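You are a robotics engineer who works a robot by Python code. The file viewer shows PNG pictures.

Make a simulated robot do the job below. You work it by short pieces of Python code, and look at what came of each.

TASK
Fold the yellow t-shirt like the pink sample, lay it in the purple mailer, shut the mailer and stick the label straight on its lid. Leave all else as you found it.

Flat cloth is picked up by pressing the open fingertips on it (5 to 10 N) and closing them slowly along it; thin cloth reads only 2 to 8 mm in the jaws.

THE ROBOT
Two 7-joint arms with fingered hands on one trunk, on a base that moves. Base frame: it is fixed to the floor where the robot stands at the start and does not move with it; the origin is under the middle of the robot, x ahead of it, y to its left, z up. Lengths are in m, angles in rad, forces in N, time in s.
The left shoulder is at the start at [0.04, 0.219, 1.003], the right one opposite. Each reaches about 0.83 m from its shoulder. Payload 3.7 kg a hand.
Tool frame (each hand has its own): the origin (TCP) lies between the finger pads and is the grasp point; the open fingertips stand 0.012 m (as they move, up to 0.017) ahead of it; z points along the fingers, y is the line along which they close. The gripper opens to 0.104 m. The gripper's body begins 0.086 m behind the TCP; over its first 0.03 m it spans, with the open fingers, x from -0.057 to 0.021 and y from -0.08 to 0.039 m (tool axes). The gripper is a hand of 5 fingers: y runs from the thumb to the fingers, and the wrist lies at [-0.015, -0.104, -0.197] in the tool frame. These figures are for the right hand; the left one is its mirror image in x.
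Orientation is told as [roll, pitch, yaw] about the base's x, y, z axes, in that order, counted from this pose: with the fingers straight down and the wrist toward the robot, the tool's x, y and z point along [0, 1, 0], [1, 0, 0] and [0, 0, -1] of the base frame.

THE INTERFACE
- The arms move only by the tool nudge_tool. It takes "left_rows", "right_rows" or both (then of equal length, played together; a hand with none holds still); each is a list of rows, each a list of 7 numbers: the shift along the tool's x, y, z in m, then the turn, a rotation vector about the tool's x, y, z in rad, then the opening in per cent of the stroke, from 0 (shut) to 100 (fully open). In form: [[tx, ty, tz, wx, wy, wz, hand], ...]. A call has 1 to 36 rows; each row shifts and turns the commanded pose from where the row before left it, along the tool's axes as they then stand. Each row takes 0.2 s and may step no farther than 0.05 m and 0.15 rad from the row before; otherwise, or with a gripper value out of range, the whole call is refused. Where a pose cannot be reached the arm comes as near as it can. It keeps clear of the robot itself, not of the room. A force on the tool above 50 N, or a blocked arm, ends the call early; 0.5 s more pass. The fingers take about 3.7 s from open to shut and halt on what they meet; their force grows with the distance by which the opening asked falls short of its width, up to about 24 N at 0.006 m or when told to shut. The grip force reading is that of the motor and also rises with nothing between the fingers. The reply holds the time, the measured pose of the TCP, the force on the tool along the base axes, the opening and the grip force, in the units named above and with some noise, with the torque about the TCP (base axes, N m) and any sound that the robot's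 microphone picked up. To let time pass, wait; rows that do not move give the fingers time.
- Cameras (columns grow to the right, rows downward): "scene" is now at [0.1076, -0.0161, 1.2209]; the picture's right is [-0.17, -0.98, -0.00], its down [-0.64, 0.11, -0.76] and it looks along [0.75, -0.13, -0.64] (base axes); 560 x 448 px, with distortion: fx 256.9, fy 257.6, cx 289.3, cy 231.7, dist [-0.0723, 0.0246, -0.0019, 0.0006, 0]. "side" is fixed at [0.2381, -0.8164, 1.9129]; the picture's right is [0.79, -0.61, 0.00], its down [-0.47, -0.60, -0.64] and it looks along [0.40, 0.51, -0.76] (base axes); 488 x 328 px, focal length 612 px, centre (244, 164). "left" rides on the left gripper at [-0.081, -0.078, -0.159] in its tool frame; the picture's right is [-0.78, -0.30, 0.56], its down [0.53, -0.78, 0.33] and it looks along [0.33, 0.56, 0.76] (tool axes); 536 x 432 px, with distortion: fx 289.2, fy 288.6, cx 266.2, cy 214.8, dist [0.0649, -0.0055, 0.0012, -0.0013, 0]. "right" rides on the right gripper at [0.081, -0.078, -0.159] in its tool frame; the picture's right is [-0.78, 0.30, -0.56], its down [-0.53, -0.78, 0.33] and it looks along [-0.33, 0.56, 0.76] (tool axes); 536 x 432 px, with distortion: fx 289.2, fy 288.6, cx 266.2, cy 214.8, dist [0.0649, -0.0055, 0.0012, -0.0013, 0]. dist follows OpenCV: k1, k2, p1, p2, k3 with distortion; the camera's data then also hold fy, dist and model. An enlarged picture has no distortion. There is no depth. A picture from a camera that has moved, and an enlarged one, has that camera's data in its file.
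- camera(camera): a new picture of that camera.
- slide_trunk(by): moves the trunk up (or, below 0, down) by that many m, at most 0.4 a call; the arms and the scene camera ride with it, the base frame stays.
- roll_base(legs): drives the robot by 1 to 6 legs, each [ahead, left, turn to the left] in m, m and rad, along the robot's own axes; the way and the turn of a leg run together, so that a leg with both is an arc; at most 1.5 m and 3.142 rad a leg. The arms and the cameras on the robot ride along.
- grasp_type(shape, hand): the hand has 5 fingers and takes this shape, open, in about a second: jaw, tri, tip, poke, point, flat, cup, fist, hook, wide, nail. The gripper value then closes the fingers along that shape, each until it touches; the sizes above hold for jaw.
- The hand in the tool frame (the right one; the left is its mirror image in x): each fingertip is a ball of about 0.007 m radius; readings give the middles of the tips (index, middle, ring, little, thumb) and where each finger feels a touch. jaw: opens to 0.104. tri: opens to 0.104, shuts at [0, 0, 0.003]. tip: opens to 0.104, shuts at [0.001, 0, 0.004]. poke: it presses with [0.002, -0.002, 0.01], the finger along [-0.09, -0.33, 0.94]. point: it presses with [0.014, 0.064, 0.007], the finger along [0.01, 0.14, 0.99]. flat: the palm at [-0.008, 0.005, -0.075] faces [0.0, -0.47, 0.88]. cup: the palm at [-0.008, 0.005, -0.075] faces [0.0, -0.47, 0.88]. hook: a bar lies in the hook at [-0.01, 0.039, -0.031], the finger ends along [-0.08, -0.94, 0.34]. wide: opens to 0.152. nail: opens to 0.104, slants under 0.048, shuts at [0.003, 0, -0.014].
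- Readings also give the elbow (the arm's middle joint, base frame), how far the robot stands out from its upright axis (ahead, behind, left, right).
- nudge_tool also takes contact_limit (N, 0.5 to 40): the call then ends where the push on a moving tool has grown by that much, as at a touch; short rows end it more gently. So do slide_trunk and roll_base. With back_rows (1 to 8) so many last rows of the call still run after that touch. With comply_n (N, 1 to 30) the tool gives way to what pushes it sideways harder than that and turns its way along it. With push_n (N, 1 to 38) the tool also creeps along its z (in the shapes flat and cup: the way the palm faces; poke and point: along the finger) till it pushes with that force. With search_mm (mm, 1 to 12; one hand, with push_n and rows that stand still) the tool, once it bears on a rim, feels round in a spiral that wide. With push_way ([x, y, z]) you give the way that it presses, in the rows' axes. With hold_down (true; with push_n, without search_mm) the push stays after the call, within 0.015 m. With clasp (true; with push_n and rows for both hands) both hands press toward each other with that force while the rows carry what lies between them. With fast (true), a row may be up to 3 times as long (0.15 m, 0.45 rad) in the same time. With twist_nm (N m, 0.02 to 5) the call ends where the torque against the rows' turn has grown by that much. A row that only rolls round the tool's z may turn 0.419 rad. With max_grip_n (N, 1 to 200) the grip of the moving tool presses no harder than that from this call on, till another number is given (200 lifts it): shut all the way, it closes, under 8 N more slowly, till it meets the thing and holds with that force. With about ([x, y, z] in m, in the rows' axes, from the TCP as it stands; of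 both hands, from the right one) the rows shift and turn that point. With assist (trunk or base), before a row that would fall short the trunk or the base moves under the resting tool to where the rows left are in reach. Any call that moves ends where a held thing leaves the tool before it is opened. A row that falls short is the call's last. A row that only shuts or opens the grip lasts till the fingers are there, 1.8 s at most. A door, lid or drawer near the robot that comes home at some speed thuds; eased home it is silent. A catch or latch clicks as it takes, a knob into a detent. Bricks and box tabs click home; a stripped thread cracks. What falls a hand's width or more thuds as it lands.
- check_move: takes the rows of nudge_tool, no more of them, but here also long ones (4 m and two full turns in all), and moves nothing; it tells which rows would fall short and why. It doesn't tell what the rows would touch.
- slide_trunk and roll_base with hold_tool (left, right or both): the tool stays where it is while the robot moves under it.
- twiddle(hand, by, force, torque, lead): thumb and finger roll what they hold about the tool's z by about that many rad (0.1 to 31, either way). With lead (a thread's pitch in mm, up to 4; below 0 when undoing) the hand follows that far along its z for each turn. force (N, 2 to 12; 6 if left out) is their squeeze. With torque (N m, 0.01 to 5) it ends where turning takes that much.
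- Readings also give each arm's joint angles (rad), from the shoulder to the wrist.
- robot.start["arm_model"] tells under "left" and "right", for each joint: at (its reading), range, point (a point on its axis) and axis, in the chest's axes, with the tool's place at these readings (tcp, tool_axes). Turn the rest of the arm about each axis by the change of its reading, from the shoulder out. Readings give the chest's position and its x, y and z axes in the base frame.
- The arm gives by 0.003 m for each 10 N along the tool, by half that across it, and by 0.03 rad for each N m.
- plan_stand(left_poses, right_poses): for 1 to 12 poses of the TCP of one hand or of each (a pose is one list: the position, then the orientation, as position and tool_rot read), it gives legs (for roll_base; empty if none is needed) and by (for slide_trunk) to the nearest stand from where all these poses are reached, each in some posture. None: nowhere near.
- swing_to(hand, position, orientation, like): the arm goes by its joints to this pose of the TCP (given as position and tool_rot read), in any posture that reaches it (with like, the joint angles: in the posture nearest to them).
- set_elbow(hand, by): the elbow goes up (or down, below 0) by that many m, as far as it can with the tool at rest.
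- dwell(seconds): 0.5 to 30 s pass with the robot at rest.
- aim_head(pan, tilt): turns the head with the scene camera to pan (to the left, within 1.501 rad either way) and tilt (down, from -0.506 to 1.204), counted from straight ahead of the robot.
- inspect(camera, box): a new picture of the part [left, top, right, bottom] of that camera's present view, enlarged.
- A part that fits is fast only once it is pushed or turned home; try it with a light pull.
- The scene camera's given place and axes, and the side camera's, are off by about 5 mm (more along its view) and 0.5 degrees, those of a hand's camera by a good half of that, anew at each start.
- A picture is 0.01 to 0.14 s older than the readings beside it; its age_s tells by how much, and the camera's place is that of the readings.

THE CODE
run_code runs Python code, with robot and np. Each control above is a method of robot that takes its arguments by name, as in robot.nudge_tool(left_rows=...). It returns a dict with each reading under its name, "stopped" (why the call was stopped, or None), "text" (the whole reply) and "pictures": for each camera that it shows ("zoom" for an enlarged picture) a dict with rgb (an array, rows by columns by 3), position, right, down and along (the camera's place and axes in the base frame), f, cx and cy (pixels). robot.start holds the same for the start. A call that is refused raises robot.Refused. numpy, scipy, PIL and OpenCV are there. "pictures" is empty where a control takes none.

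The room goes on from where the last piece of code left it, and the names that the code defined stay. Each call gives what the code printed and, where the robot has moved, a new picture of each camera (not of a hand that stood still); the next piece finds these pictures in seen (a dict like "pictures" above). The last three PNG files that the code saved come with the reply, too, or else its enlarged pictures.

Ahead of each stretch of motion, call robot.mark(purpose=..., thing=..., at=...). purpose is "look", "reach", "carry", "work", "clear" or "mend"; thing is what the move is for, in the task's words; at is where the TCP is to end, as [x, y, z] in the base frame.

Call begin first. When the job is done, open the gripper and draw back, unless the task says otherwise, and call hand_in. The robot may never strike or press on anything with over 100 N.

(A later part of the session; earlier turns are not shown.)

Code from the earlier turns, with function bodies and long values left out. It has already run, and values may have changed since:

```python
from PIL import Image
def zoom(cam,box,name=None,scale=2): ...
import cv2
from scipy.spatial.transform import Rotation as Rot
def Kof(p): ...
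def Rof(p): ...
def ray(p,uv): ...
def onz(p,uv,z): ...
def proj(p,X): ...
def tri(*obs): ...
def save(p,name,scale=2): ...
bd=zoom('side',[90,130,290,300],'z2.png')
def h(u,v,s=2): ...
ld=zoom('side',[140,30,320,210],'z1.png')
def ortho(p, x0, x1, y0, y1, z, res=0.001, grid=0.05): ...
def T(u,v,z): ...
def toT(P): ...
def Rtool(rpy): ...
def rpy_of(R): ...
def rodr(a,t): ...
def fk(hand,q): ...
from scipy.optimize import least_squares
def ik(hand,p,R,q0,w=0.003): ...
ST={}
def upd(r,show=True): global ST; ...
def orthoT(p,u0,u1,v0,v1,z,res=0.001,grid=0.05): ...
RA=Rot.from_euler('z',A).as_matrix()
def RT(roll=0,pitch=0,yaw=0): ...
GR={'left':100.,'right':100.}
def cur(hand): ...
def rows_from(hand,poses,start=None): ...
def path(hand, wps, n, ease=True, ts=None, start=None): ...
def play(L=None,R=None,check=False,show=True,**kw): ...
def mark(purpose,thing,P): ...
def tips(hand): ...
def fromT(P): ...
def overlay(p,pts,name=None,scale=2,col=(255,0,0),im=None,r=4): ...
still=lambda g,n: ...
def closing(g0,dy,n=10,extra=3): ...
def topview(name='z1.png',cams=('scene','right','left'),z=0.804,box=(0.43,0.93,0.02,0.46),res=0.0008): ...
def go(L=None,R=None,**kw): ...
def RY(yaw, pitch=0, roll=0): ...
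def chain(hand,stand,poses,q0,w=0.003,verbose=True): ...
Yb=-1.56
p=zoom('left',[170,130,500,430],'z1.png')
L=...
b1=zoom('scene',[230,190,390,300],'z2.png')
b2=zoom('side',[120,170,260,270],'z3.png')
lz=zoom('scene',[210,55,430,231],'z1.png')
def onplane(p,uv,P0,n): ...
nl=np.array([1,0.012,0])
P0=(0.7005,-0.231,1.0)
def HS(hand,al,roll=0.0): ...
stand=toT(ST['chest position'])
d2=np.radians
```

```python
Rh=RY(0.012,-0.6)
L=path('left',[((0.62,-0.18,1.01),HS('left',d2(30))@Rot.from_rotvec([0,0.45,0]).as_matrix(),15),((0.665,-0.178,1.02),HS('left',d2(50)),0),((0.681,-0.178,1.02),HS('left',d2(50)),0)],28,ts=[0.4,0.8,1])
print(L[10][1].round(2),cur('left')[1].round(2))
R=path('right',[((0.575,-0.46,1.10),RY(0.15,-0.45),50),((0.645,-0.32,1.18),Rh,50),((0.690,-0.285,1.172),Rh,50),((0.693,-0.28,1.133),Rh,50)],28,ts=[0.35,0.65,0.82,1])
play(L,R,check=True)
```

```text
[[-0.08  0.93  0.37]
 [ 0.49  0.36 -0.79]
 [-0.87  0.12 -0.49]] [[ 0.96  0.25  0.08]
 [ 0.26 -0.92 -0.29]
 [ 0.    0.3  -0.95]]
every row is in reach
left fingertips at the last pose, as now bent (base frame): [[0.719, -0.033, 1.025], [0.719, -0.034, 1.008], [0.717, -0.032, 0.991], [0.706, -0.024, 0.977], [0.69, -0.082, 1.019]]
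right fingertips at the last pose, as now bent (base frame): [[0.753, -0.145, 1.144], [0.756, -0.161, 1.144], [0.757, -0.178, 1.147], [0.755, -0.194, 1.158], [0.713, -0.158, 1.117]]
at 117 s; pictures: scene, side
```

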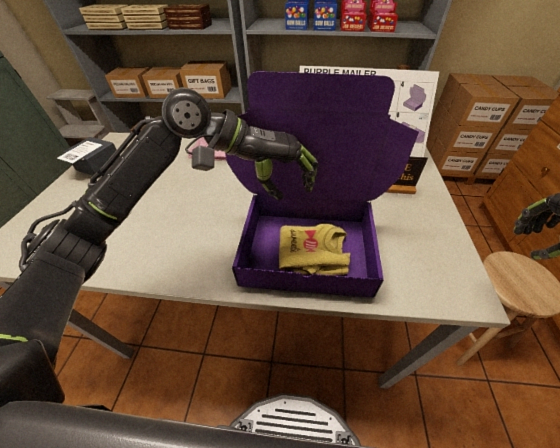

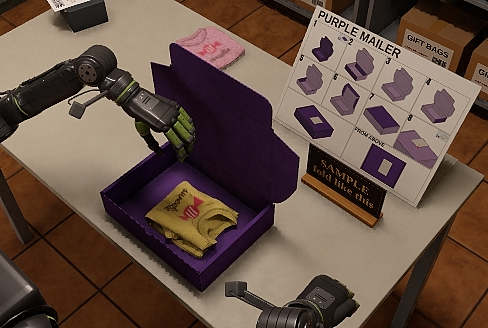

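```python
from scipy.spatial import cKDTree
def handpts(hand,P,R,g):
    w=g/100*0.104; S=[]
    def seg(a,b,r0,r1,name,n=4):
        for t in np.linspace(0,1,n): S.append((np.array(a)*(1-t)+np.array(b)*t,r0*(1-t)+r1*t,name))
    ty=0.007+w/2; dy=np.interp(w,[0,0.04,0.104],[0.020,0.036,0.052]); py=np.interp(w,[0,0.04,0.104],[0.036,0.043,0.045])
    for nm,xt,xm,dz in (('index',0.006,0.012,0),('middle',-0.011,-0.008,0),('ring',-0.028,-0.028,-0.004),('little',-0.042,-0.047,-0.016)):
        tip=(xt,ty,0.004+dz); dip=(xt*0.8+xm*0.2,dy,-0.016+dz); pip=((xt+xm)/2,py,-0.042+dz*0.6); mcp=(xm,0.028,-0.085)
        seg(tip,dip,0.007,0.009,nm+' tip'); seg(dip,pip,0.009,0.010,nm+' mid'); seg(pip,mcp,0.010,0.011,nm+' base')
    tt=(0,-0.008-w/2,0.003); ip=(0,-0.022-w*0.38,-0.012-w*0.05); tm=(0,-0.04-w*0.17,-0.045); tb=(0,-0.045,-0.085)
    seg(tt,ip,0.007,0.010,'thumb tip'); seg(ip,tm,0.010,0.012,'thumb mid'); seg(tm,tb,0.013,0.02,'thumb base')
    for x in (0.005,-0.018,-0.041): seg((x,0.018,-0.09),(x,-0.05,-0.14),0.017,0.024,'palm',5)
    S.append((np.array((-0.015,-0.07,-0.153)),0.04,'collar')); S.append((np.array((-0.015,-0.104,-0.197)),0.06,'wrist')); S.append((np.array((0.081,-0.078,-0.159)),0.025,'camera'))
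    X=np.array([s[0] for s in S])
    if hand=='left': X=X*[-1,1,1]
    return np.array(P)+X@R.T,np.array([s[1] for s in S]),[s[2] for s in S]
BOX=dict(u=0.7005,v=-0.231,z=0.879,yaw=0.012)
def b2t(X):
    X=np.array(X,float); c,s=np.cos(BOX['yaw']),np.sin(BOX['yaw'])
    return np.stack([BOX['u']+c*X[...,0]-s*X[...,1],BOX['v']+s*X[...,0]+c*X[...,1],BOX['z']+X[...,2]],-1)
def t2b(X):
    X=np.array(X,float)-[BOX['u'],BOX['v'],BOX['z']]; c,s=np.cos(BOX['yaw']),np.sin(BOX['yaw'])
    return np.stack([c*X[...,0]+s*X[...,1],-s*X[...,0]+c*X[...,1],X[...,2]],-1)
LL,HW,TK,DF=0.218,0.1355,0.066,0.063
def lidpt(th,l,y,d):
    # th: opening angle of lid; l along lid from hinge; y to the left; d inward (toward the box side)
    l,y,d=np.broadcast_arrays(l,y,d)
    return b2t(np.stack([-l*np.cos(th)-d*np.sin(th),y,l*np.sin(th)-d*np.cos(th)],-1))
def dustpt(th,sgn,ph,l,r,off=0.0): return lidpt(th,l,sgn*(HW+r*np.cos(ph)+off*np.sin(ph)),r*np.sin(ph)-off*np.cos(ph))
def tuckpt(th,ph,y,r,off=0.0): return lidpt(th,LL+r*np.cos(ph)+off*np.sin(ph),y,r*np.sin(ph)-off*np.cos(ph))
def dustdepth(l): return np.interp(l,[0,0.004,0.025,0.048,0.095,0.187,0.211,0.218],[0,0.014,0.033,0.046,0.063,0.063,0.0,0])
def boxpts(th,pl,pr,pt):
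    o={}; g=lambda a,b:np.arange(a,b+1e-6,0.003)
    l,y=[q.ravel() for q in np.meshgrid(g(0,LL),g(-HW,HW))]; o['lid']=lidpt(th,l,y,0)
    l,r=[q.ravel() for q in np.meshgrid(g(0,LL),g(0,DF))]; m=r<=dustdepth(l)
    o['Lflap']=dustpt(th,1,pl,l[m],r[m]); o['Rflap']=dustpt(th,-1,pr,l[m],r[m])
    y,r=[q.ravel() for q in np.meshgrid(g(-0.132,0.132),g(0,TK))]; o['tuck']=tuckpt(th,pt,y,r)
    W=[]
    y,z=[q.ravel() for q in np.meshgrid(g(-0.147,0.147),g(-0.075,-0.002))]; W+=[np.c_[y*0-0.221,y,z],np.c_[y*0,y,z]]
    x,z=[q.ravel() for q in np.meshgrid(g(-0.221,0),g(-0.075,-0.002))]
    for yy in (0.147,0.138,-0.138,-0.147): W.append(np.c_[x,x*0+yy,z])
    o['walls']=b2t(np.vstack(W)); return o
def clear(hand,poses,B,every=1,lim=0.02):
    tr={k:cKDTree(v) for k,v in B.items()}
    for i in range(0,len(poses),every):
        X,r,nm=handpts(hand,*poses[i]); s=''
        for k,t in tr.items():
            d=t.query(X)[0]-r-0.0015; j=d.argmin()
            if d[j]<lim: s+=' %s:%.4f(%s)'%(k,d[j],nm[j])
        if s: print(hand,i,s)
B=boxpts(np.pi/2,0,0,0)
clear('left',L,B); clear('right',R,B)
def hh(L,R):
    m=[]
    for a,b in zip(L,R):
        X,r,n1=handpts('left',*a); Y_,q,n2=handpts('right',*b); D=np.linalg.norm(X[:,None]-Y_[None],axis=2)-r[:,None]-q[None]; i,j=np.unravel_index(D.argmin(),D.shape); m.append((round(D.min(),3),n1[i],n2[j]))
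    print('hand-hand',min(m))
hh(L,R)
```

```text
left 20  lid:0.0177(index tip)
left 21  lid:0.0144(index tip)
left 22  lid:0.0116(index tip)
left 23  lid:0.0092(index tip)
left 24  lid:0.0071(index tip)
left 25  lid:0.0053(index tip)
left 26  lid:0.0039(index tip)
left 27  lid:0.0028(index tip)
right 22  tuck:0.0170(index tip)
right 23  tuck:0.0137(ring tip)
right 24  tuck:0.0112(ring tip)
right 25  tuck:0.0068(little tip)
right 26  tuck:0.0043(little tip)
right 27  tuck:0.0024(little tip)
hand-hand (np.float64(0.089), 'camera', 'camera')
at 117 s; pictures: none, as the robot has not moved
```

```python
mark('reach','purple mailer tuck flap',(0.693,-0.28,1.133))
go(L,R)
print(ST['left_joint angles'],ST['right_joint angles'],toT(ST['left_elbow']),toT(ST['right_elbow']))
def model_overlay(p,th,pl,pr,pt,name=None,scale=2):
    im=cv2.resize(p['rgb'],None,fx=scale,fy=scale,interpolation=cv2.INTER_CUBIC)
    im=np.clip(255*(im/255.)**0.7,0,255).astype(np.uint8)
    ls=np.array([0,0.004,0.025,0.048,0.095,0.187,0.211])
    polys=[lidpt(th,np.array([0,LL,LL,0,0]),np.array([HW,HW,-HW,-HW,HW]),0),dustpt(th,1,pl,ls,dustdepth(ls)),dustpt(th,-1,pr,ls,dustdepth(ls)),
           tuckpt(th,pt,np.array([.132,.132,.115,-.115,-.132,-.132]),np.array([0,TK-.017,TK,TK,TK-.017,0])),
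           b2t([[0,.148,-.003],[-.222,.148,-.003],[-.222,-.148,-.003],[0,-.148,-.003]])]
    for P in polys:
        uv=((proj(p,fromT(P))+.5)*scale).astype(np.int32); cv2.polylines(im,[uv],False,(0,255,0),1,cv2.LINE_AA)
    if name: Image.fromarray(im).save(name)
    return im
p=zoom('side',[90,10,330,300]); model_overlay(p,np.pi/2,0,0,0,'z1.png')
p=zoom('right',[170,130,400,350],'z2.png')
p=zoom('left',[170,150,400,350],'z3.png')
```

```text
Traceback (most recent call last):
  File "code45", line 3, in <module>
    go(L,R)
    ~~^^^^^
  File "code27", line 10, in go
    return play(L,R,**kw)
  File "code12", line 38, in play
    r=robot.nudge_tool(**a,**kw)
Refused: row 6 steps farther than a row can; nothing moved
at 117 s; pictures: scene, side
```

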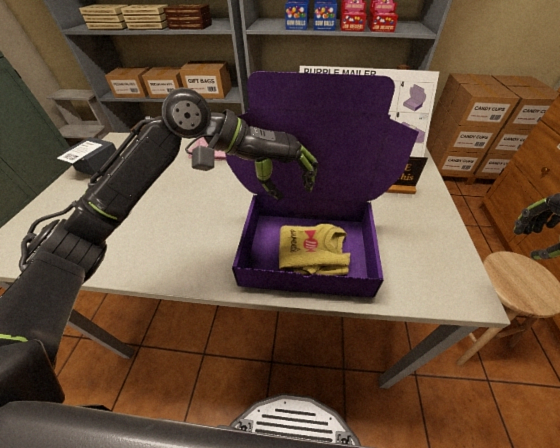

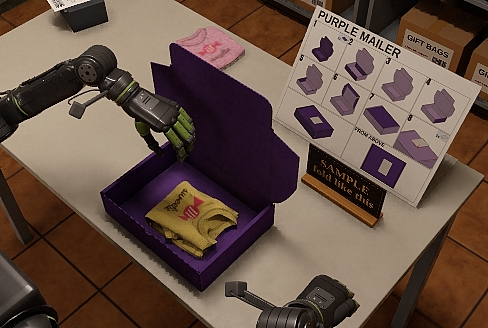

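```python
def maxstep(hand,poses):
    r=np.array(rows_from(hand,poses)); return np.linalg.norm(r[:,:3],axis=1).max().round(3),np.linalg.norm(r[:,3:6],axis=1).max().round(3)
L=path('left',[((0.655,-0.178,1.02),HS('left',d2(50)),0),((0.681,-0.178,1.02),HS('left',d2(50)),0)],28,ts=[0.85,1])
print(maxstep('left',L),maxstep('right',R)); clear('left',L,B,lim=0.01); hh(L,R)
def model_overlay(p,th,pl,pr,pt,name=None,scale=2):
    im=cv2.resize(p['rgb'],None,fx=scale,fy=scale,interpolation=cv2.INTER_CUBIC)
    im=np.clip(255*(im/255.)**0.7,0,255).astype(np.uint8)
    ls=np.array([0,0.004,0.025,0.048,0.095,0.187,0.211])
    polys=[lidpt(th,np.array([0,LL,LL,0,0]),np.array([HW,HW,-HW,-HW,HW]),0),dustpt(th,1,pl,ls,dustdepth(ls)),dustpt(th,-1,pr,ls,dustdepth(ls)),
           tuckpt(th,pt,np.array([.132,.132,.115,-.115,-.132,-.132]),np.array([0,TK-.017,TK,TK,TK-.017,0])),
           b2t([[0,.148,-.003],[-.222,.148,-.003],[-.222,-.148,-.003],[0,-.148,-.003]])]
    for P in polys:
        uv=((proj(p,fromT(P))+.5)*scale).astype(np.int32); cv2.polylines(im,[uv],False,(0,255,0),1,cv2.LINE_AA)
    if name: Image.fromarray(im).save(name)
    return im
if maxstep('left',L)[1]<0.149:
    go(L,R)
    print(ST['left_joint angles'],ST['right_joint angles'],toT(ST['left_elbow']),toT(ST['right_elbow']))
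    p=zoom('side',[90,10,330,300]); model_overlay(p,np.pi/2,0,0,0,'z1.png')
    p=zoom('right',[170,130,400,350],'z2.png')
    p=zoom('left',[170,150,400,350],'z3.png')
```

```text
(np.float64(0.005), np.float64(0.128)) (np.float64(0.032), np.float64(0.037))
left 25  lid:0.0098(index tip)
left 26  lid:0.0059(index tip)
left 27  lid:0.0028(index tip)
hand-hand (np.float64(0.089), 'camera', 'camera')
t=123.2 stopped=None
 left T=[ 0.6817 -0.1765  1.0193] rot=[-1.568 -0.002  1.049] F=[0.1, 0.3, -0.1] w=0.0000 g=2.9
 right T=[ 0.6933 -0.2797  1.1331] rot=[ 0.    -0.6    0.187] F=[-0.1, 0.3, 0.1] w=0.0508 g=0.0
  | left joints allow a turn about the tool's z of: [1.047, -0.349] | right joints allow a turn about the tool's z of: [2.094, -3.665]
[0.342, -0.009, -0.421, 2.065, -0.452, -0.913, 1.997] [1.593, 0.412, -1.14, 1.841, 0.489, -1.595, 1.138] [ 0.2738 -0.0199  0.8092] [ 0.4445 -0.5588  1.1169]
at 123 s; pictures: scene, right, left, side, z1.png, z2.png, z3.png
```

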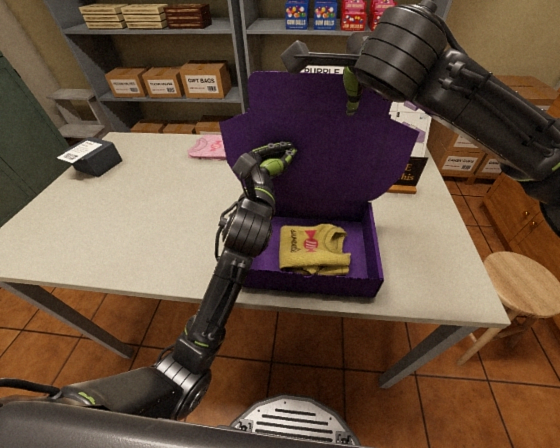

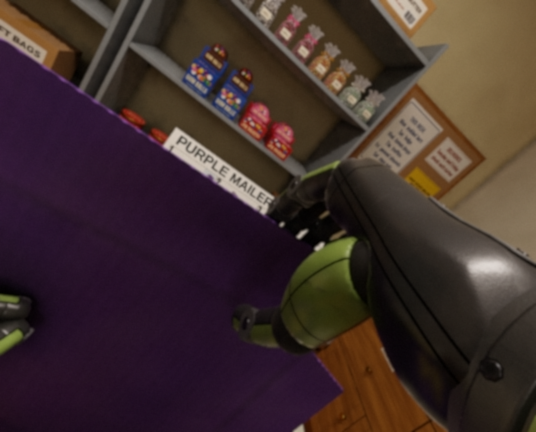

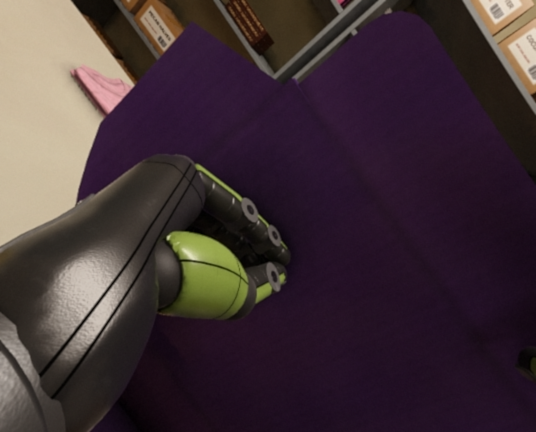

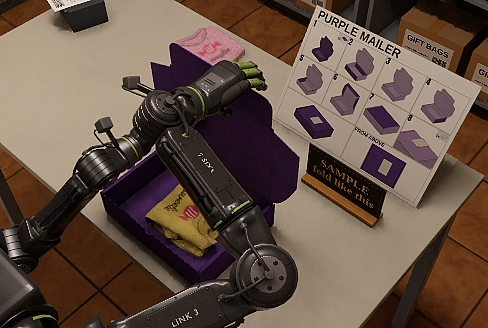

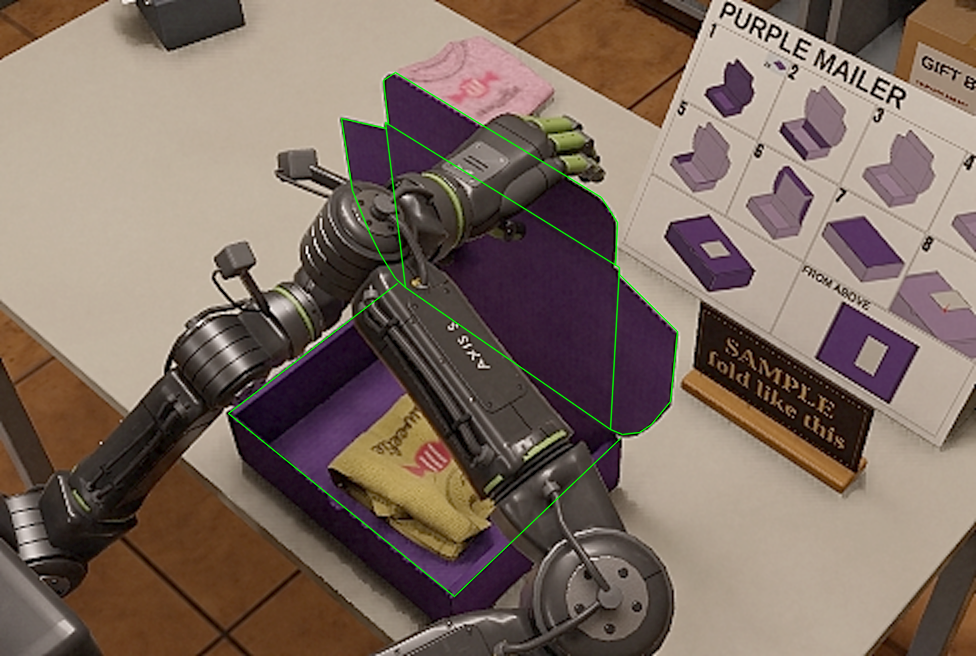

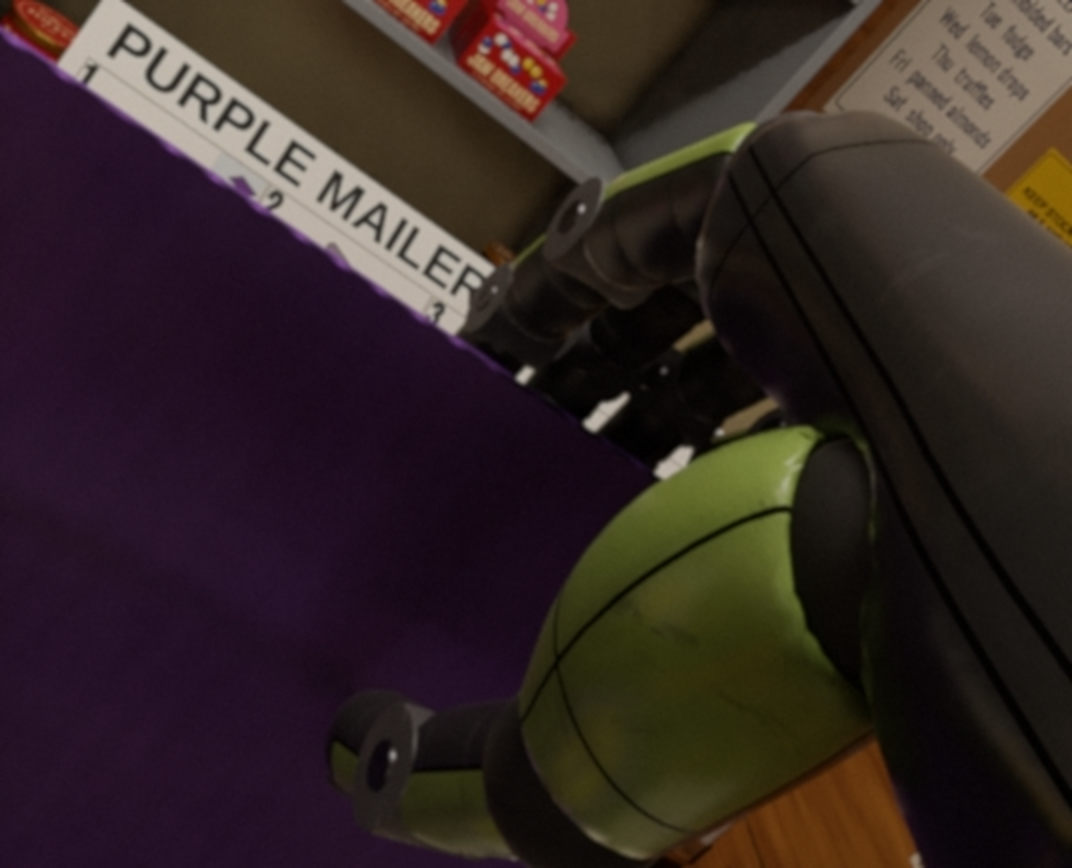

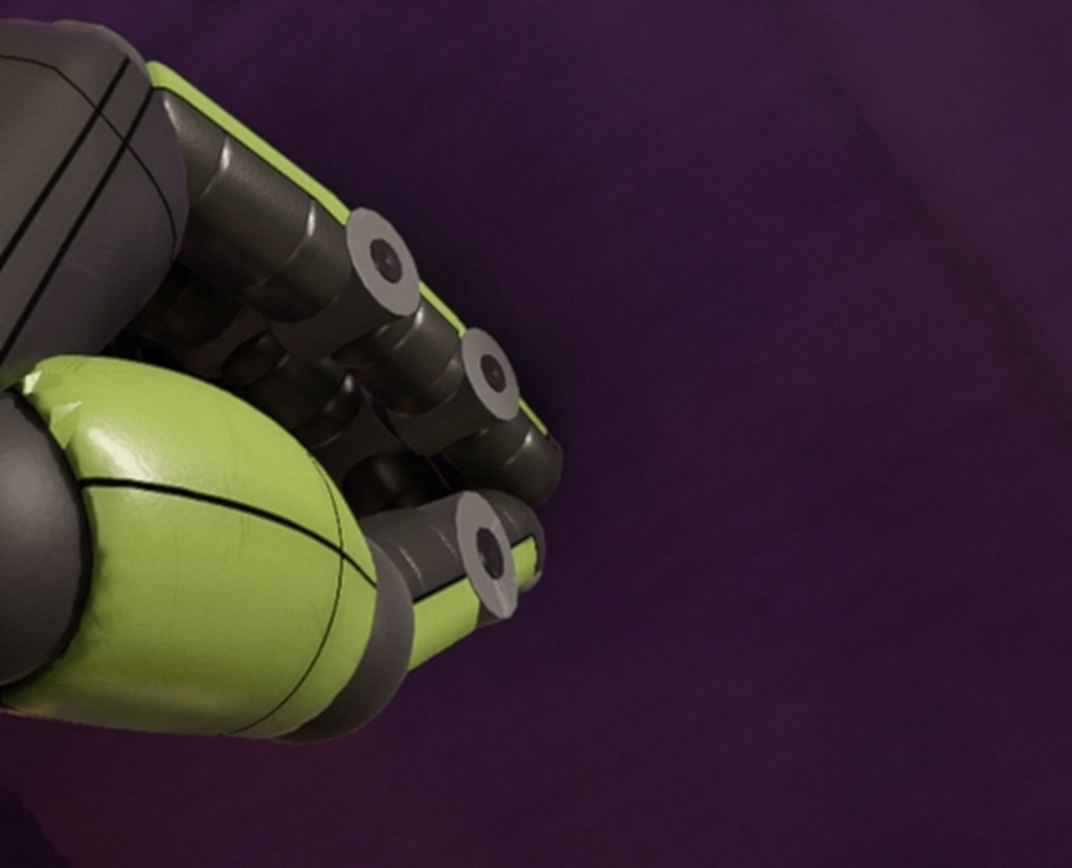

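```python
def tuck_pose(ph,r=0.05,th=np.pi/2,Rr=Rh,g=50,y=-0.049):
    tip=tuckpt(th,ph,y,r,0.0085); return (tip-Rr@np.array([0,0.007+g*0.00052,0.004]),Rr,g)
R=[tuck_pose(d2(a)) for a in np.linspace(-6,60,10)]
print(maxstep('right',R)); 
for a,pz in zip(np.linspace(-6,60,10)[::3],R[::3]): clear('right',[pz],boxpts(np.pi/2,0,0,d2(a)),lim=0.006)
mark('work','purple mailer tuck flap',tuck_pose(d2(128))[0])
go(None,R)
p=zoom('side',[90,10,330,300]); model_overlay(p,np.pi/2,0,0,d2(60),'z1.png')
p=robot.camera(camera='scene')['pictures']['scene']; model_overlay(p,np.pi/2,0,0,d2(60),'z2.png')
```

```text
(np.float64(0.008), np.float64(0.0))
right 0  tuck:-0.0088(ring tip)
right 0  tuck:-0.0048(little tip)
right 0  tuck:0.0001(middle tip)
right 0  tuck:0.0001(middle tip)
t=125.7 stopped=None
 left T=[ 0.6813 -0.1764  1.0191] rot=[-1.568 -0.002  1.049] F=[-1.8, -0.4, -1.1] w=0.0000 g=2.7
 right T=[ 0.6325 -0.2807  1.1147] rot=[ 0.002 -0.6    0.185] F=[1.5, 0.9, 2.2] w=0.0518 g=0.0
  | right_touch: [[0.0079, 0.0359, -0.0237], -, -, -, -] | right joints allow a turn about the tool's z of: [1.571, -4.189]
at 126 s; pictures: scene, right, side, z1.png, z2.png
```

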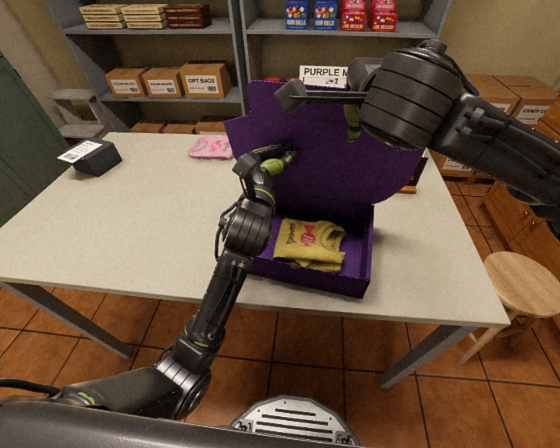

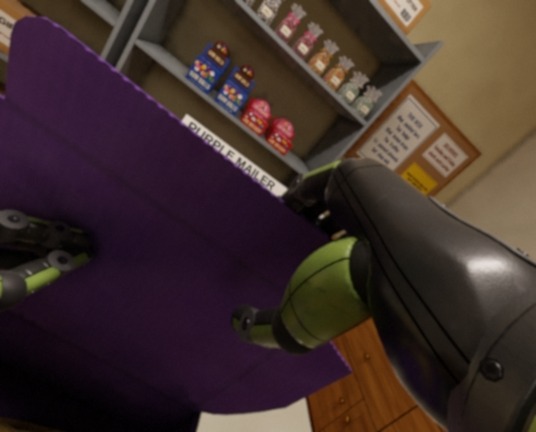

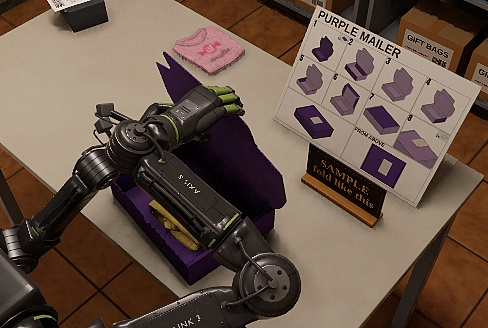

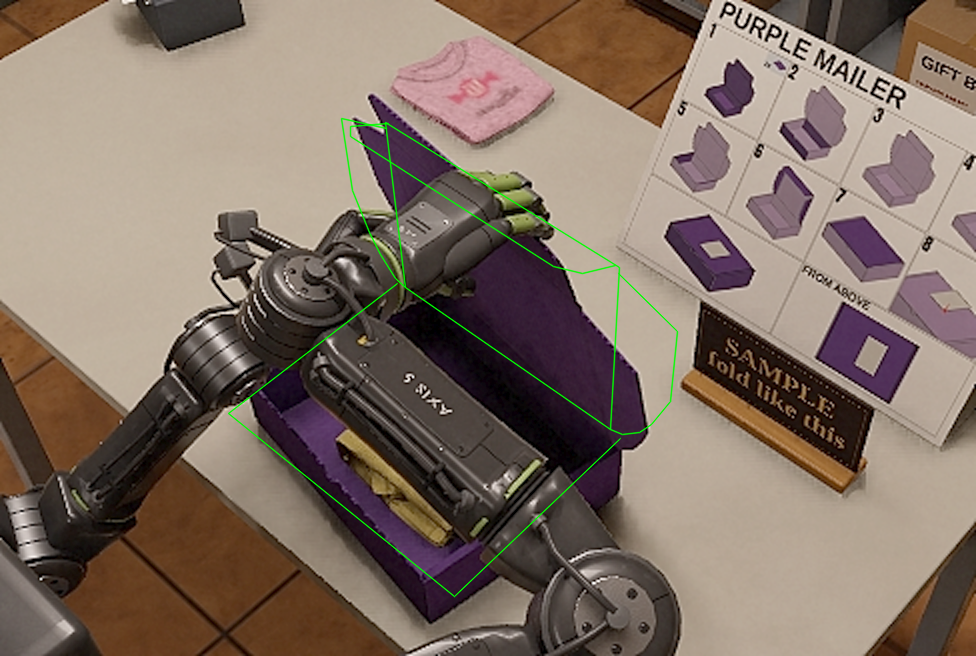

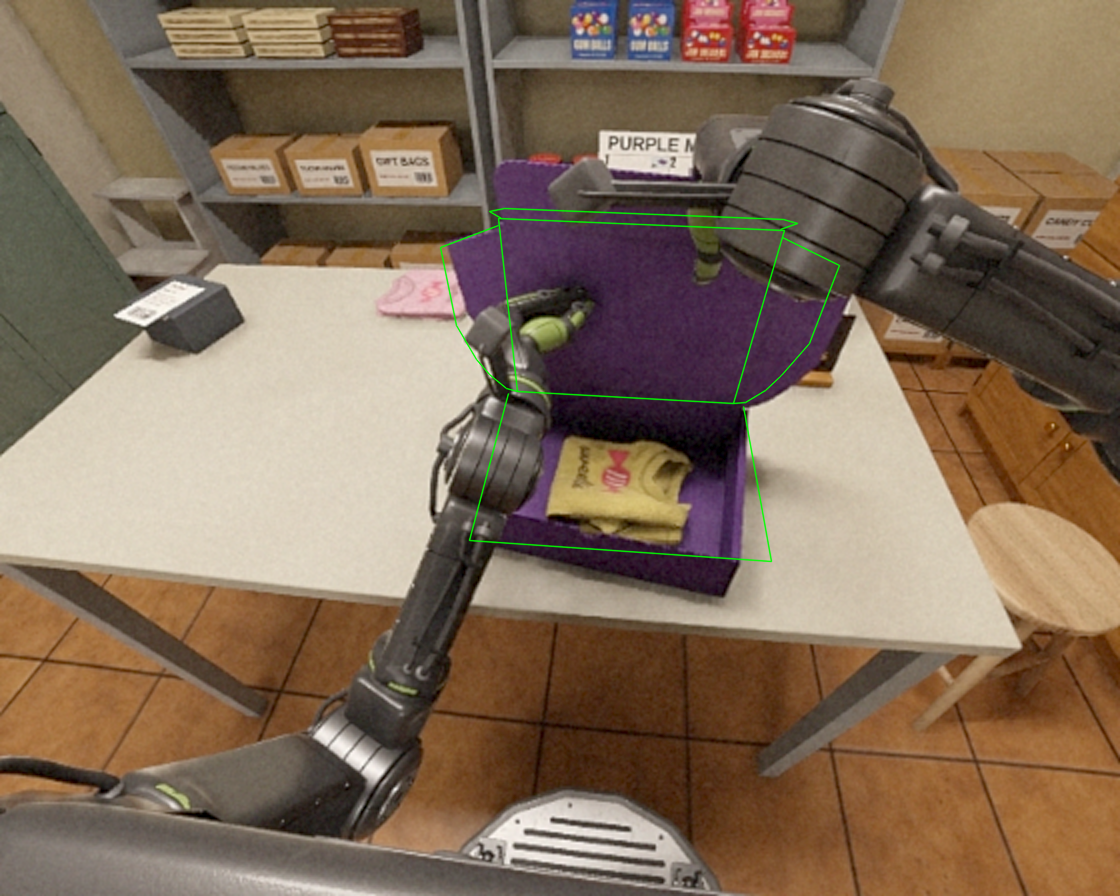

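```python
def zb(cam,box,name,gam=0.7):
    p=zoom(cam,box); im=cv2.resize(p['rgb'],None,fx=2,fy=2,interpolation=cv2.INTER_CUBIC)
    Image.fromarray(np.clip(255*(im/255.)**gam,0,255).astype(np.uint8)).save(name); return p
pa=zb('scene',[200,65,450,310],'z1.png')
pb=zb('side',[100,40,300,300],'z2.png')
pc=zb('left',[0,0,536,432],'z3.png')
```

```text
at 126 s; pictures: z1.png, z2.png, z3.png
```

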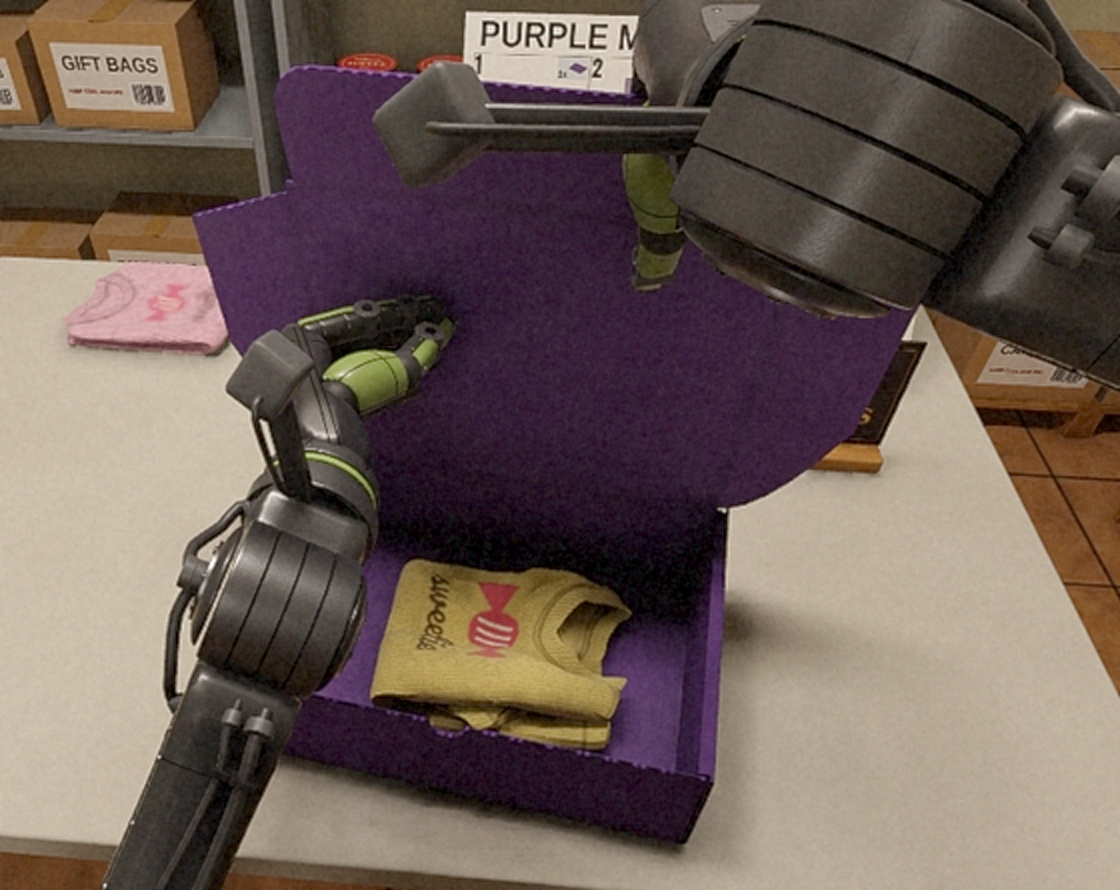

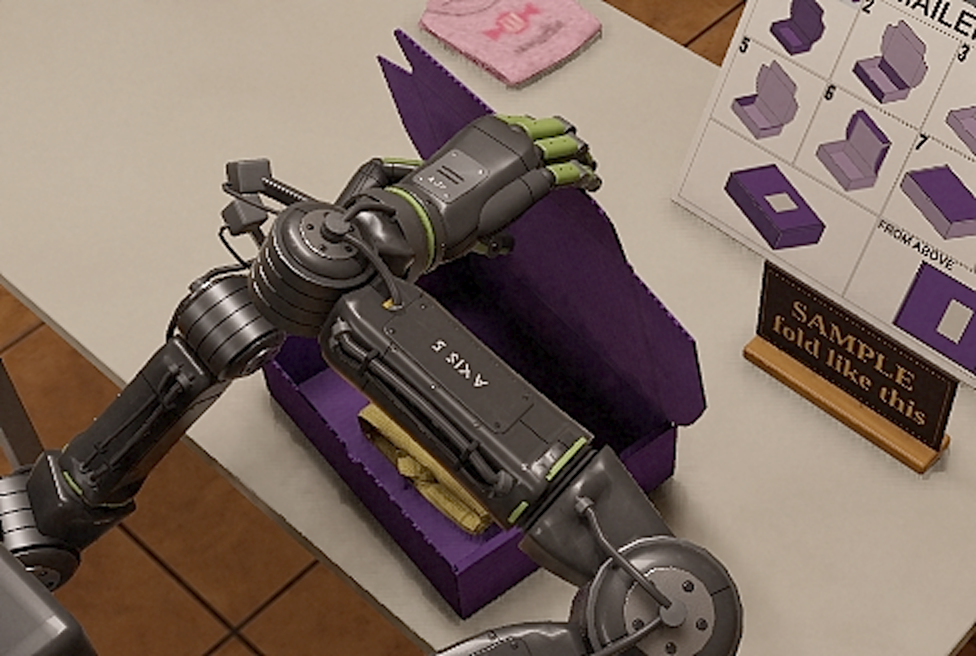

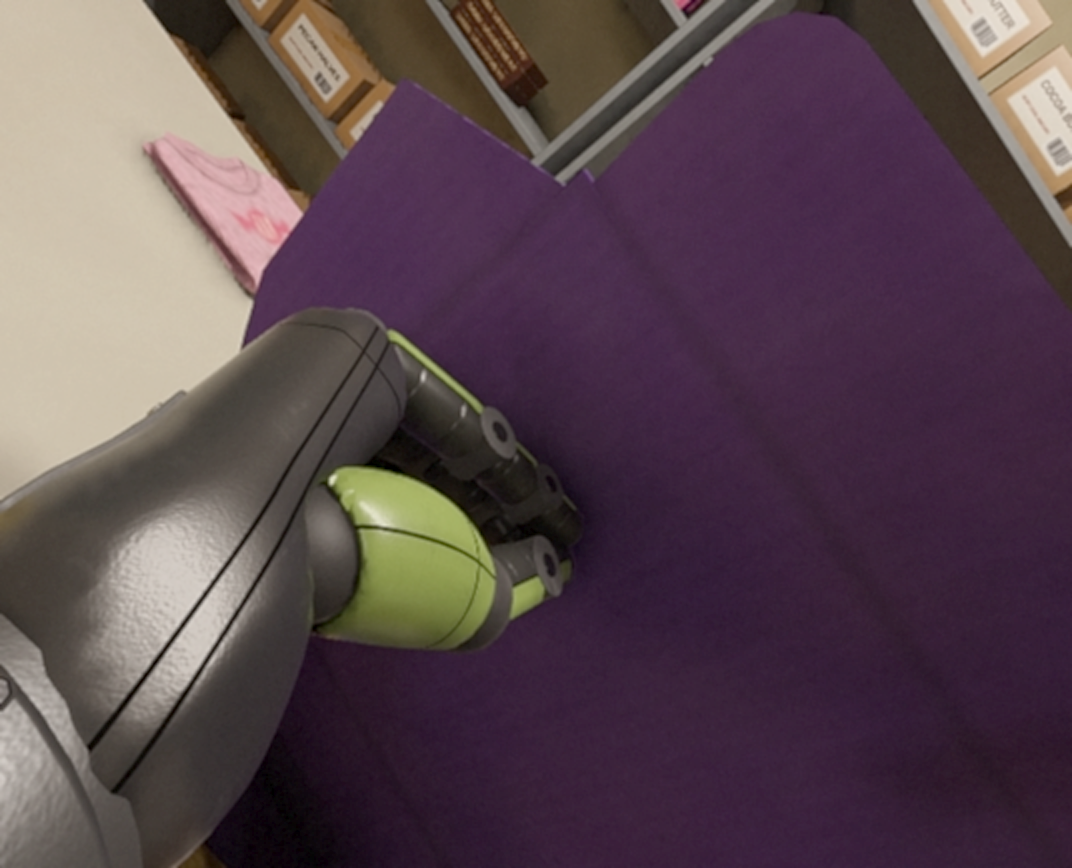

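```python
def feat(name,th,pl,pr,pt):
    F={'FLt':lambda:b2t([-.222,.148,-.003]),'FRt':lambda:b2t([-.222,-.148,-.003]),'FLb':lambda:b2t([-.222,.148,-.077]),'FRb':lambda:b2t([-.222,-.148,-.077]),
       'BRt':lambda:b2t([0.001,-.148,-.003]),'BLt':lambda:b2t([0.001,.148,-.003]),'BRb':lambda:b2t([0.001,-.148,-.077]),'notch':lambda:b2t([-.221,0,-.012]),
       'TL':lambda:lidpt(th,LL,HW,0),'TR':lambda:lidpt(th,LL,-HW,0),
       'Ltip':lambda:dustpt(th,1,pl,0.187,DF),'Rtip':lambda:dustpt(th,-1,pr,0.187,DF),'Lbend':lambda:dustpt(th,1,pl,0.095,DF),'Rbend':lambda:dustpt(th,-1,pr,0.095,DF),
       'tuckL':lambda:tuckpt(th,pt,0.127,TK-0.005),'tuckR':lambda:tuckpt(th,pt,-0.127,TK-0.005)}
    return F[name]()
MS=dict(th=np.pi/2,pl=0.,pr=0.,pt=0.)
def fit(obs,free=('u','v','yaw','th','pl','pr','pt')):
    def setx(x):
        for k,val in zip(free,x): (BOX if k in BOX else MS)[k]=float(val)
    x0=np.array([(BOX if k in BOX else MS)[k] for k in free])
    def f(x):
        setx(x); e=[]
        for p,nm,uv in obs:
            X=feat(nm,**MS); v=toT(ray(p,h(*uv))[0]); d=X-toT(np.array(p['position'],float)); e+=list(d-v*(v@d))
        return np.r_[e,1e-4*(x-x0)]
    s=least_squares(f,x0); e=f(s.x)[:3*len(obs)].reshape(-1,3)
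    print('u %.4f v %.4f yaw %.1f | th %.1f pl %.1f pr %.1f pt %.1f'%(BOX['u'],BOX['v'],*np.degrees([BOX['yaw'],MS['th'],MS['pl'],MS['pr'],MS['pt']])),{o[1]+str(i):round(float(np.linalg.norm(x))*1000,1) for i,(o,x) in enumerate(zip(obs,e))})
fit([(pa,'FRt',(713,778)),(pa,'FRb',(686,843)),(pa,'BRt',(728,509)),(pa,'notch',(450,733)),(pa,'TL',(287,180)),(pa,'Ltip',(193,213)),(pa,'tuckL',(283,74)),
     (pb,'FRt',(456,570)),(pb,'FRb',(464,619)),(pb,'BRt',(675,424)),(pb,'FLb',(271,396)),(pb,'Ltip',(377,55)),(pb,'Rtip',(694,341)),(pb,'Rbend',(706,407)),(pb,'tuckR',(606,213)),
     (pc,'Ltip',(405,80)),(pc,'TL',(586,168)),(pc,'Lbend',(268,268)),(pc,'tuckL',(828,16))])
def show(cams=('side','scene')):
    for c,nm in zip(cams,('z1.png','z2.png','z3.png')):
        p=zoom(c,{'side':[90,30,330,310],'scene':[180,55,460,310]}[c]) if c in ('side','scene') else robot.camera(camera=c)['pictures'][c]
        model_overlay(p,name=nm,**MS)
show(('side','scene','right'))
print(t2b(tips('left')),t2b(tips('right')))
```

```text
u 0.7160 v -0.2374 yaw -8.0 | th 78.9 pl 0.4 pr 2.1 pt 4.7 {'FRt0': 3.6, 'FRb1': 2.1, 'BRt2': 2.1, 'notch3': 2.6, 'TL4': 1.8, 'Ltip5': 4.5, 'tuckL6': 3.5, 'FRt7': 1.9, 'FRb8': 1.1, 'BRt9': 3.2, 'FLb10': 3.5, 'Ltip11': 1.7, 'Rtip12': 3.1, 'Rbend13': 4.8, 'tuckR14': 3.6, 'Ltip15': 6.6, 'TL16': 6.7, 'Lbend17': 6.0, 'tuckL18': 5.5}
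[[-0.0377  0.0562  0.1469]
 [-0.0378  0.0576  0.1284]
 [-0.0405  0.0581  0.1126]
 [-0.05    0.067   0.0976]
 [-0.0423  0.0498  0.1389]] [[-0.0487 -0.0457  0.2515]
 [-0.0459 -0.0607  0.2511]
 [-0.0455 -0.0776  0.2543]
 [-0.0472 -0.092   0.2662]
 [-0.1026 -0.0581  0.2141]]
at 126 s; pictures: z1.png, z2.png, z3.png
```

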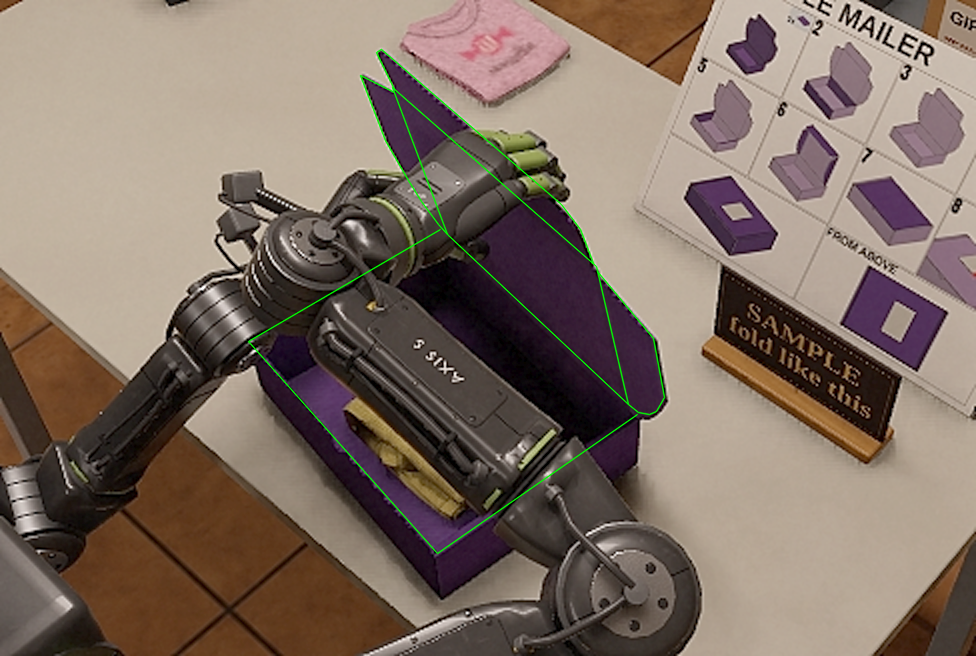

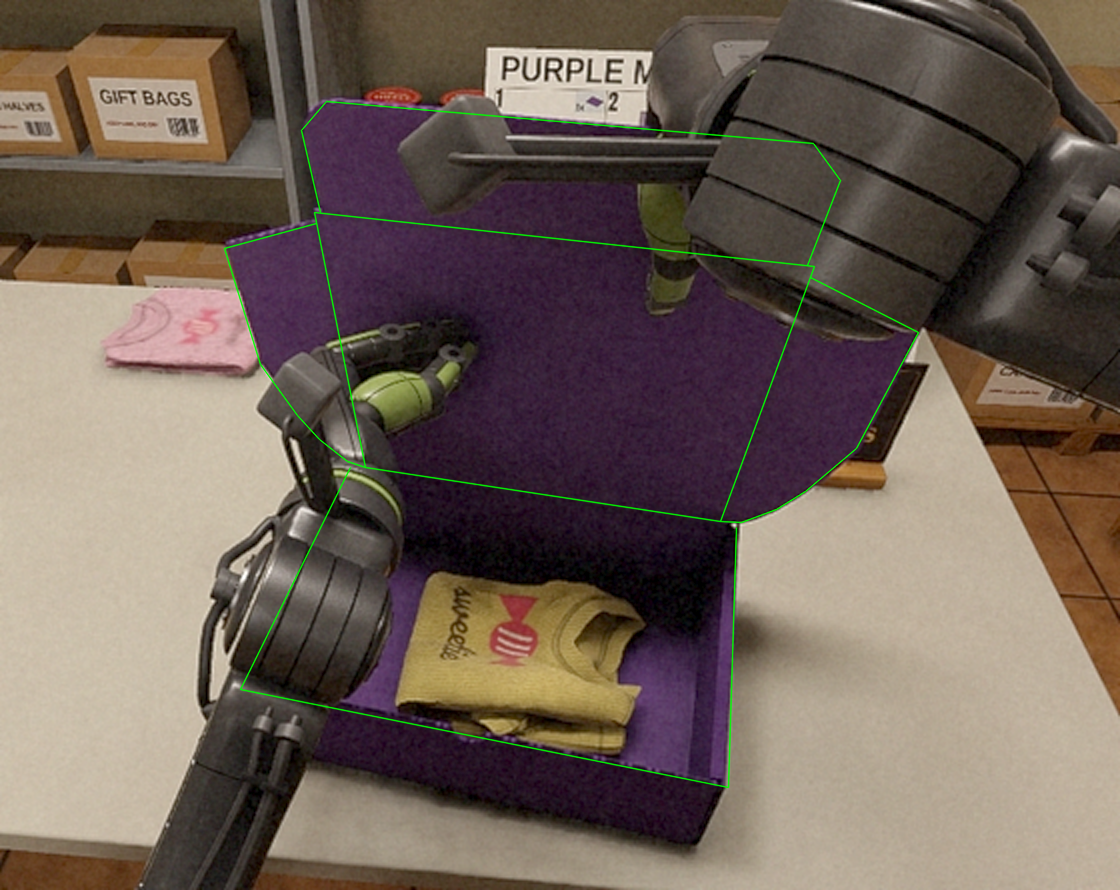

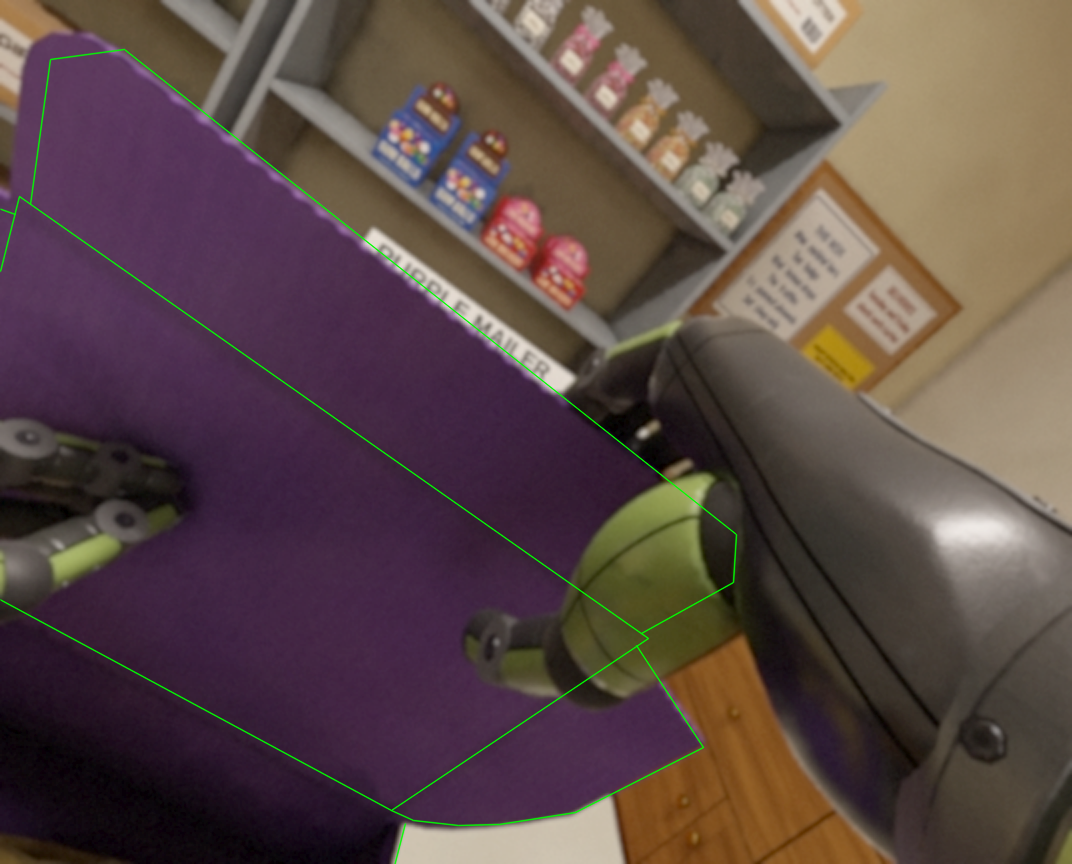

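```python
def intool(hand,p,uv,x):
    P,Rr=cur(hand); v=toT(ray(p,h(*uv))[0])@Rr; o=(toT(np.array(p['position'],float))-P)@Rr; t=(x-o[0])/v[0]; return (o+t*v).round(4)
p=zoom('left',[170,150,400,350])
print('closed',[intool('left',p,uv,x) for uv,x in (((383,262),-0.016),((490,373),-0.015),((487,553),-0.009))])
p=zoom('right',[170,130,400,350])
print('50mm',[intool('right',p,uv,x) for uv,x in (((575,217),0.016),((487,293),0.015),((383,762),0.009))])
p=zoom('left',[200,170,390,350])
print('35mm',[intool('left',p,uv,x) for uv,x in (((272,95),-0.016),((385,205),-0.015),((492,697),-0.009))])
P_,R_=np.array([0.5945,-0.1905,0.9882]),RA.T@Rtool([0.003,-0.305,-1.129])
def it2(p,uv,x):
    v=toT(ray(p,h(*uv))[0])@R_; o=(toT(np.array(p['position'],float))-P_)@R_; t=(x-o[0])/v[0]; return (o+t*v).round(4)
print('43mm scene',[it2(lz,uv,x) for uv,x in (((505,610),-0.016),((508,660),-0.015),((497,684),-0.006),((450,530),-0.012),((318,705),-0.009),((358,718),0),((272,645),0),((278,560),0),((385,552),-0.015))])
print(ST['right_fingertips'],ST['text'])
```

```text
closed [array([-0.016 ,  0.0256, -0.0333]), array([-0.015 ,  0.0153, -0.0102]), array([-0.009 , -0.0129, -0.0185])]
50mm [array([ 0.016 ,  0.0455, -0.0349]), array([ 0.015 ,  0.0416, -0.0109]), array([ 0.009 , -0.0397, -0.0195])]
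35mm [array([-0.016 ,  0.0409, -0.0364]), array([-0.015 ,  0.0336, -0.013 ]), array([-0.009 , -0.0351, -0.0191])]
43mm scene [array([-0.016 ,  0.0415, -0.0367]), array([-0.015 ,  0.0371, -0.0132]), array([-0.006 ,  0.0304,  0.0042]), array([-0.012 ,  0.0319, -0.0739]), array([-0.009 , -0.0364, -0.0192]), array([ 0.    , -0.0258,  0.0016]), array([ 0.    , -0.0434, -0.0461]), array([ 0.    , -0.0278, -0.079 ]), array([-0.015 ,  0.0088, -0.0769])]
[[0.0046, 0.0328, 0.0033], [-0.0107, 0.033, 0.0039], [-0.0274, 0.033, 0.0], [-0.0414, 0.0366, -0.012], [0.0004, -0.0338, 0.003]] clock: 125.7
left_position: [0.7016, -0.0551, 1.0191]
left_tool_rot: [-1.568, -0.002, 1.049]
left_wrist_force: [-1.8, -0.4, -1.1]
left_wrist_torque: [0.0, -0.05, -0.08]
left_gripper_width: 0.0
left_grasp_force: 2.7
left_shape: jaw
left_fingertips: [[-0.0068, 0.0033, 0.004], [0.0117, 0.0044, 0.0033], [0.0275, 0.0034, 0.0007], [0.0425, 0.0059, -0.012], [0.0012, -0.0046, 0.0035]]
left_joint angles: [0.34, -0.007, -0.421, 2.065, -0.452, -0.909, 1.997]
left_elbow: [0.2718, 0.028, 0.8089]
right_position: [0.6717, -0.1663, 1.1147]
right_tool_rot: [0.002, -0.6, 0.185]
right_wrist_force: [1.5, 0.9, 2.2]
right_wrist_torque: [-0.02, 0.01, -0.07]
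right_gripper_width: 0.0518
right_grasp_force: 0.0
right_shape: jaw
right_fingertips: [[0.0046, 0.0328, 0.0033], [-0.0107, 0.033, 0.0039], [-0.0274, 0.033, 0.0], [-0.0414, 0.0366, -0.012], [0.0004, -0.0338, 0.003]]
right_touch: [[0.0079, 0.0359, -0.0237], -, -, -, -]
right_joint angles: [1.566, 0.445, -1.14, 2.082, 0.489, -1.768, 1.239]
right_elbow: [0.5329, -0.483, 1.1092]
right joints allow a turn about the tool's z of: [1.571, -4.189]
trunk travel left (down, up): [-0.339, 0.132]
robot x, y, heading: [0.1489, -0.2055, 0.165]
stands out: [0.59, 0.38, 0.28, 0.41]
chest position: [0.1486, -0.2056, 1.1014]
chest axes: [[0.9856, 0.1688, -0.0016], [-0.1688, 0.9857, 0.0004], [0.0016, -0.0001, 1.0]]
head pan, tilt: [0.099, 0.85]
at 126 s; pictures: 234_zoom.png, 235_zoom.png, 236_zoom.png
```

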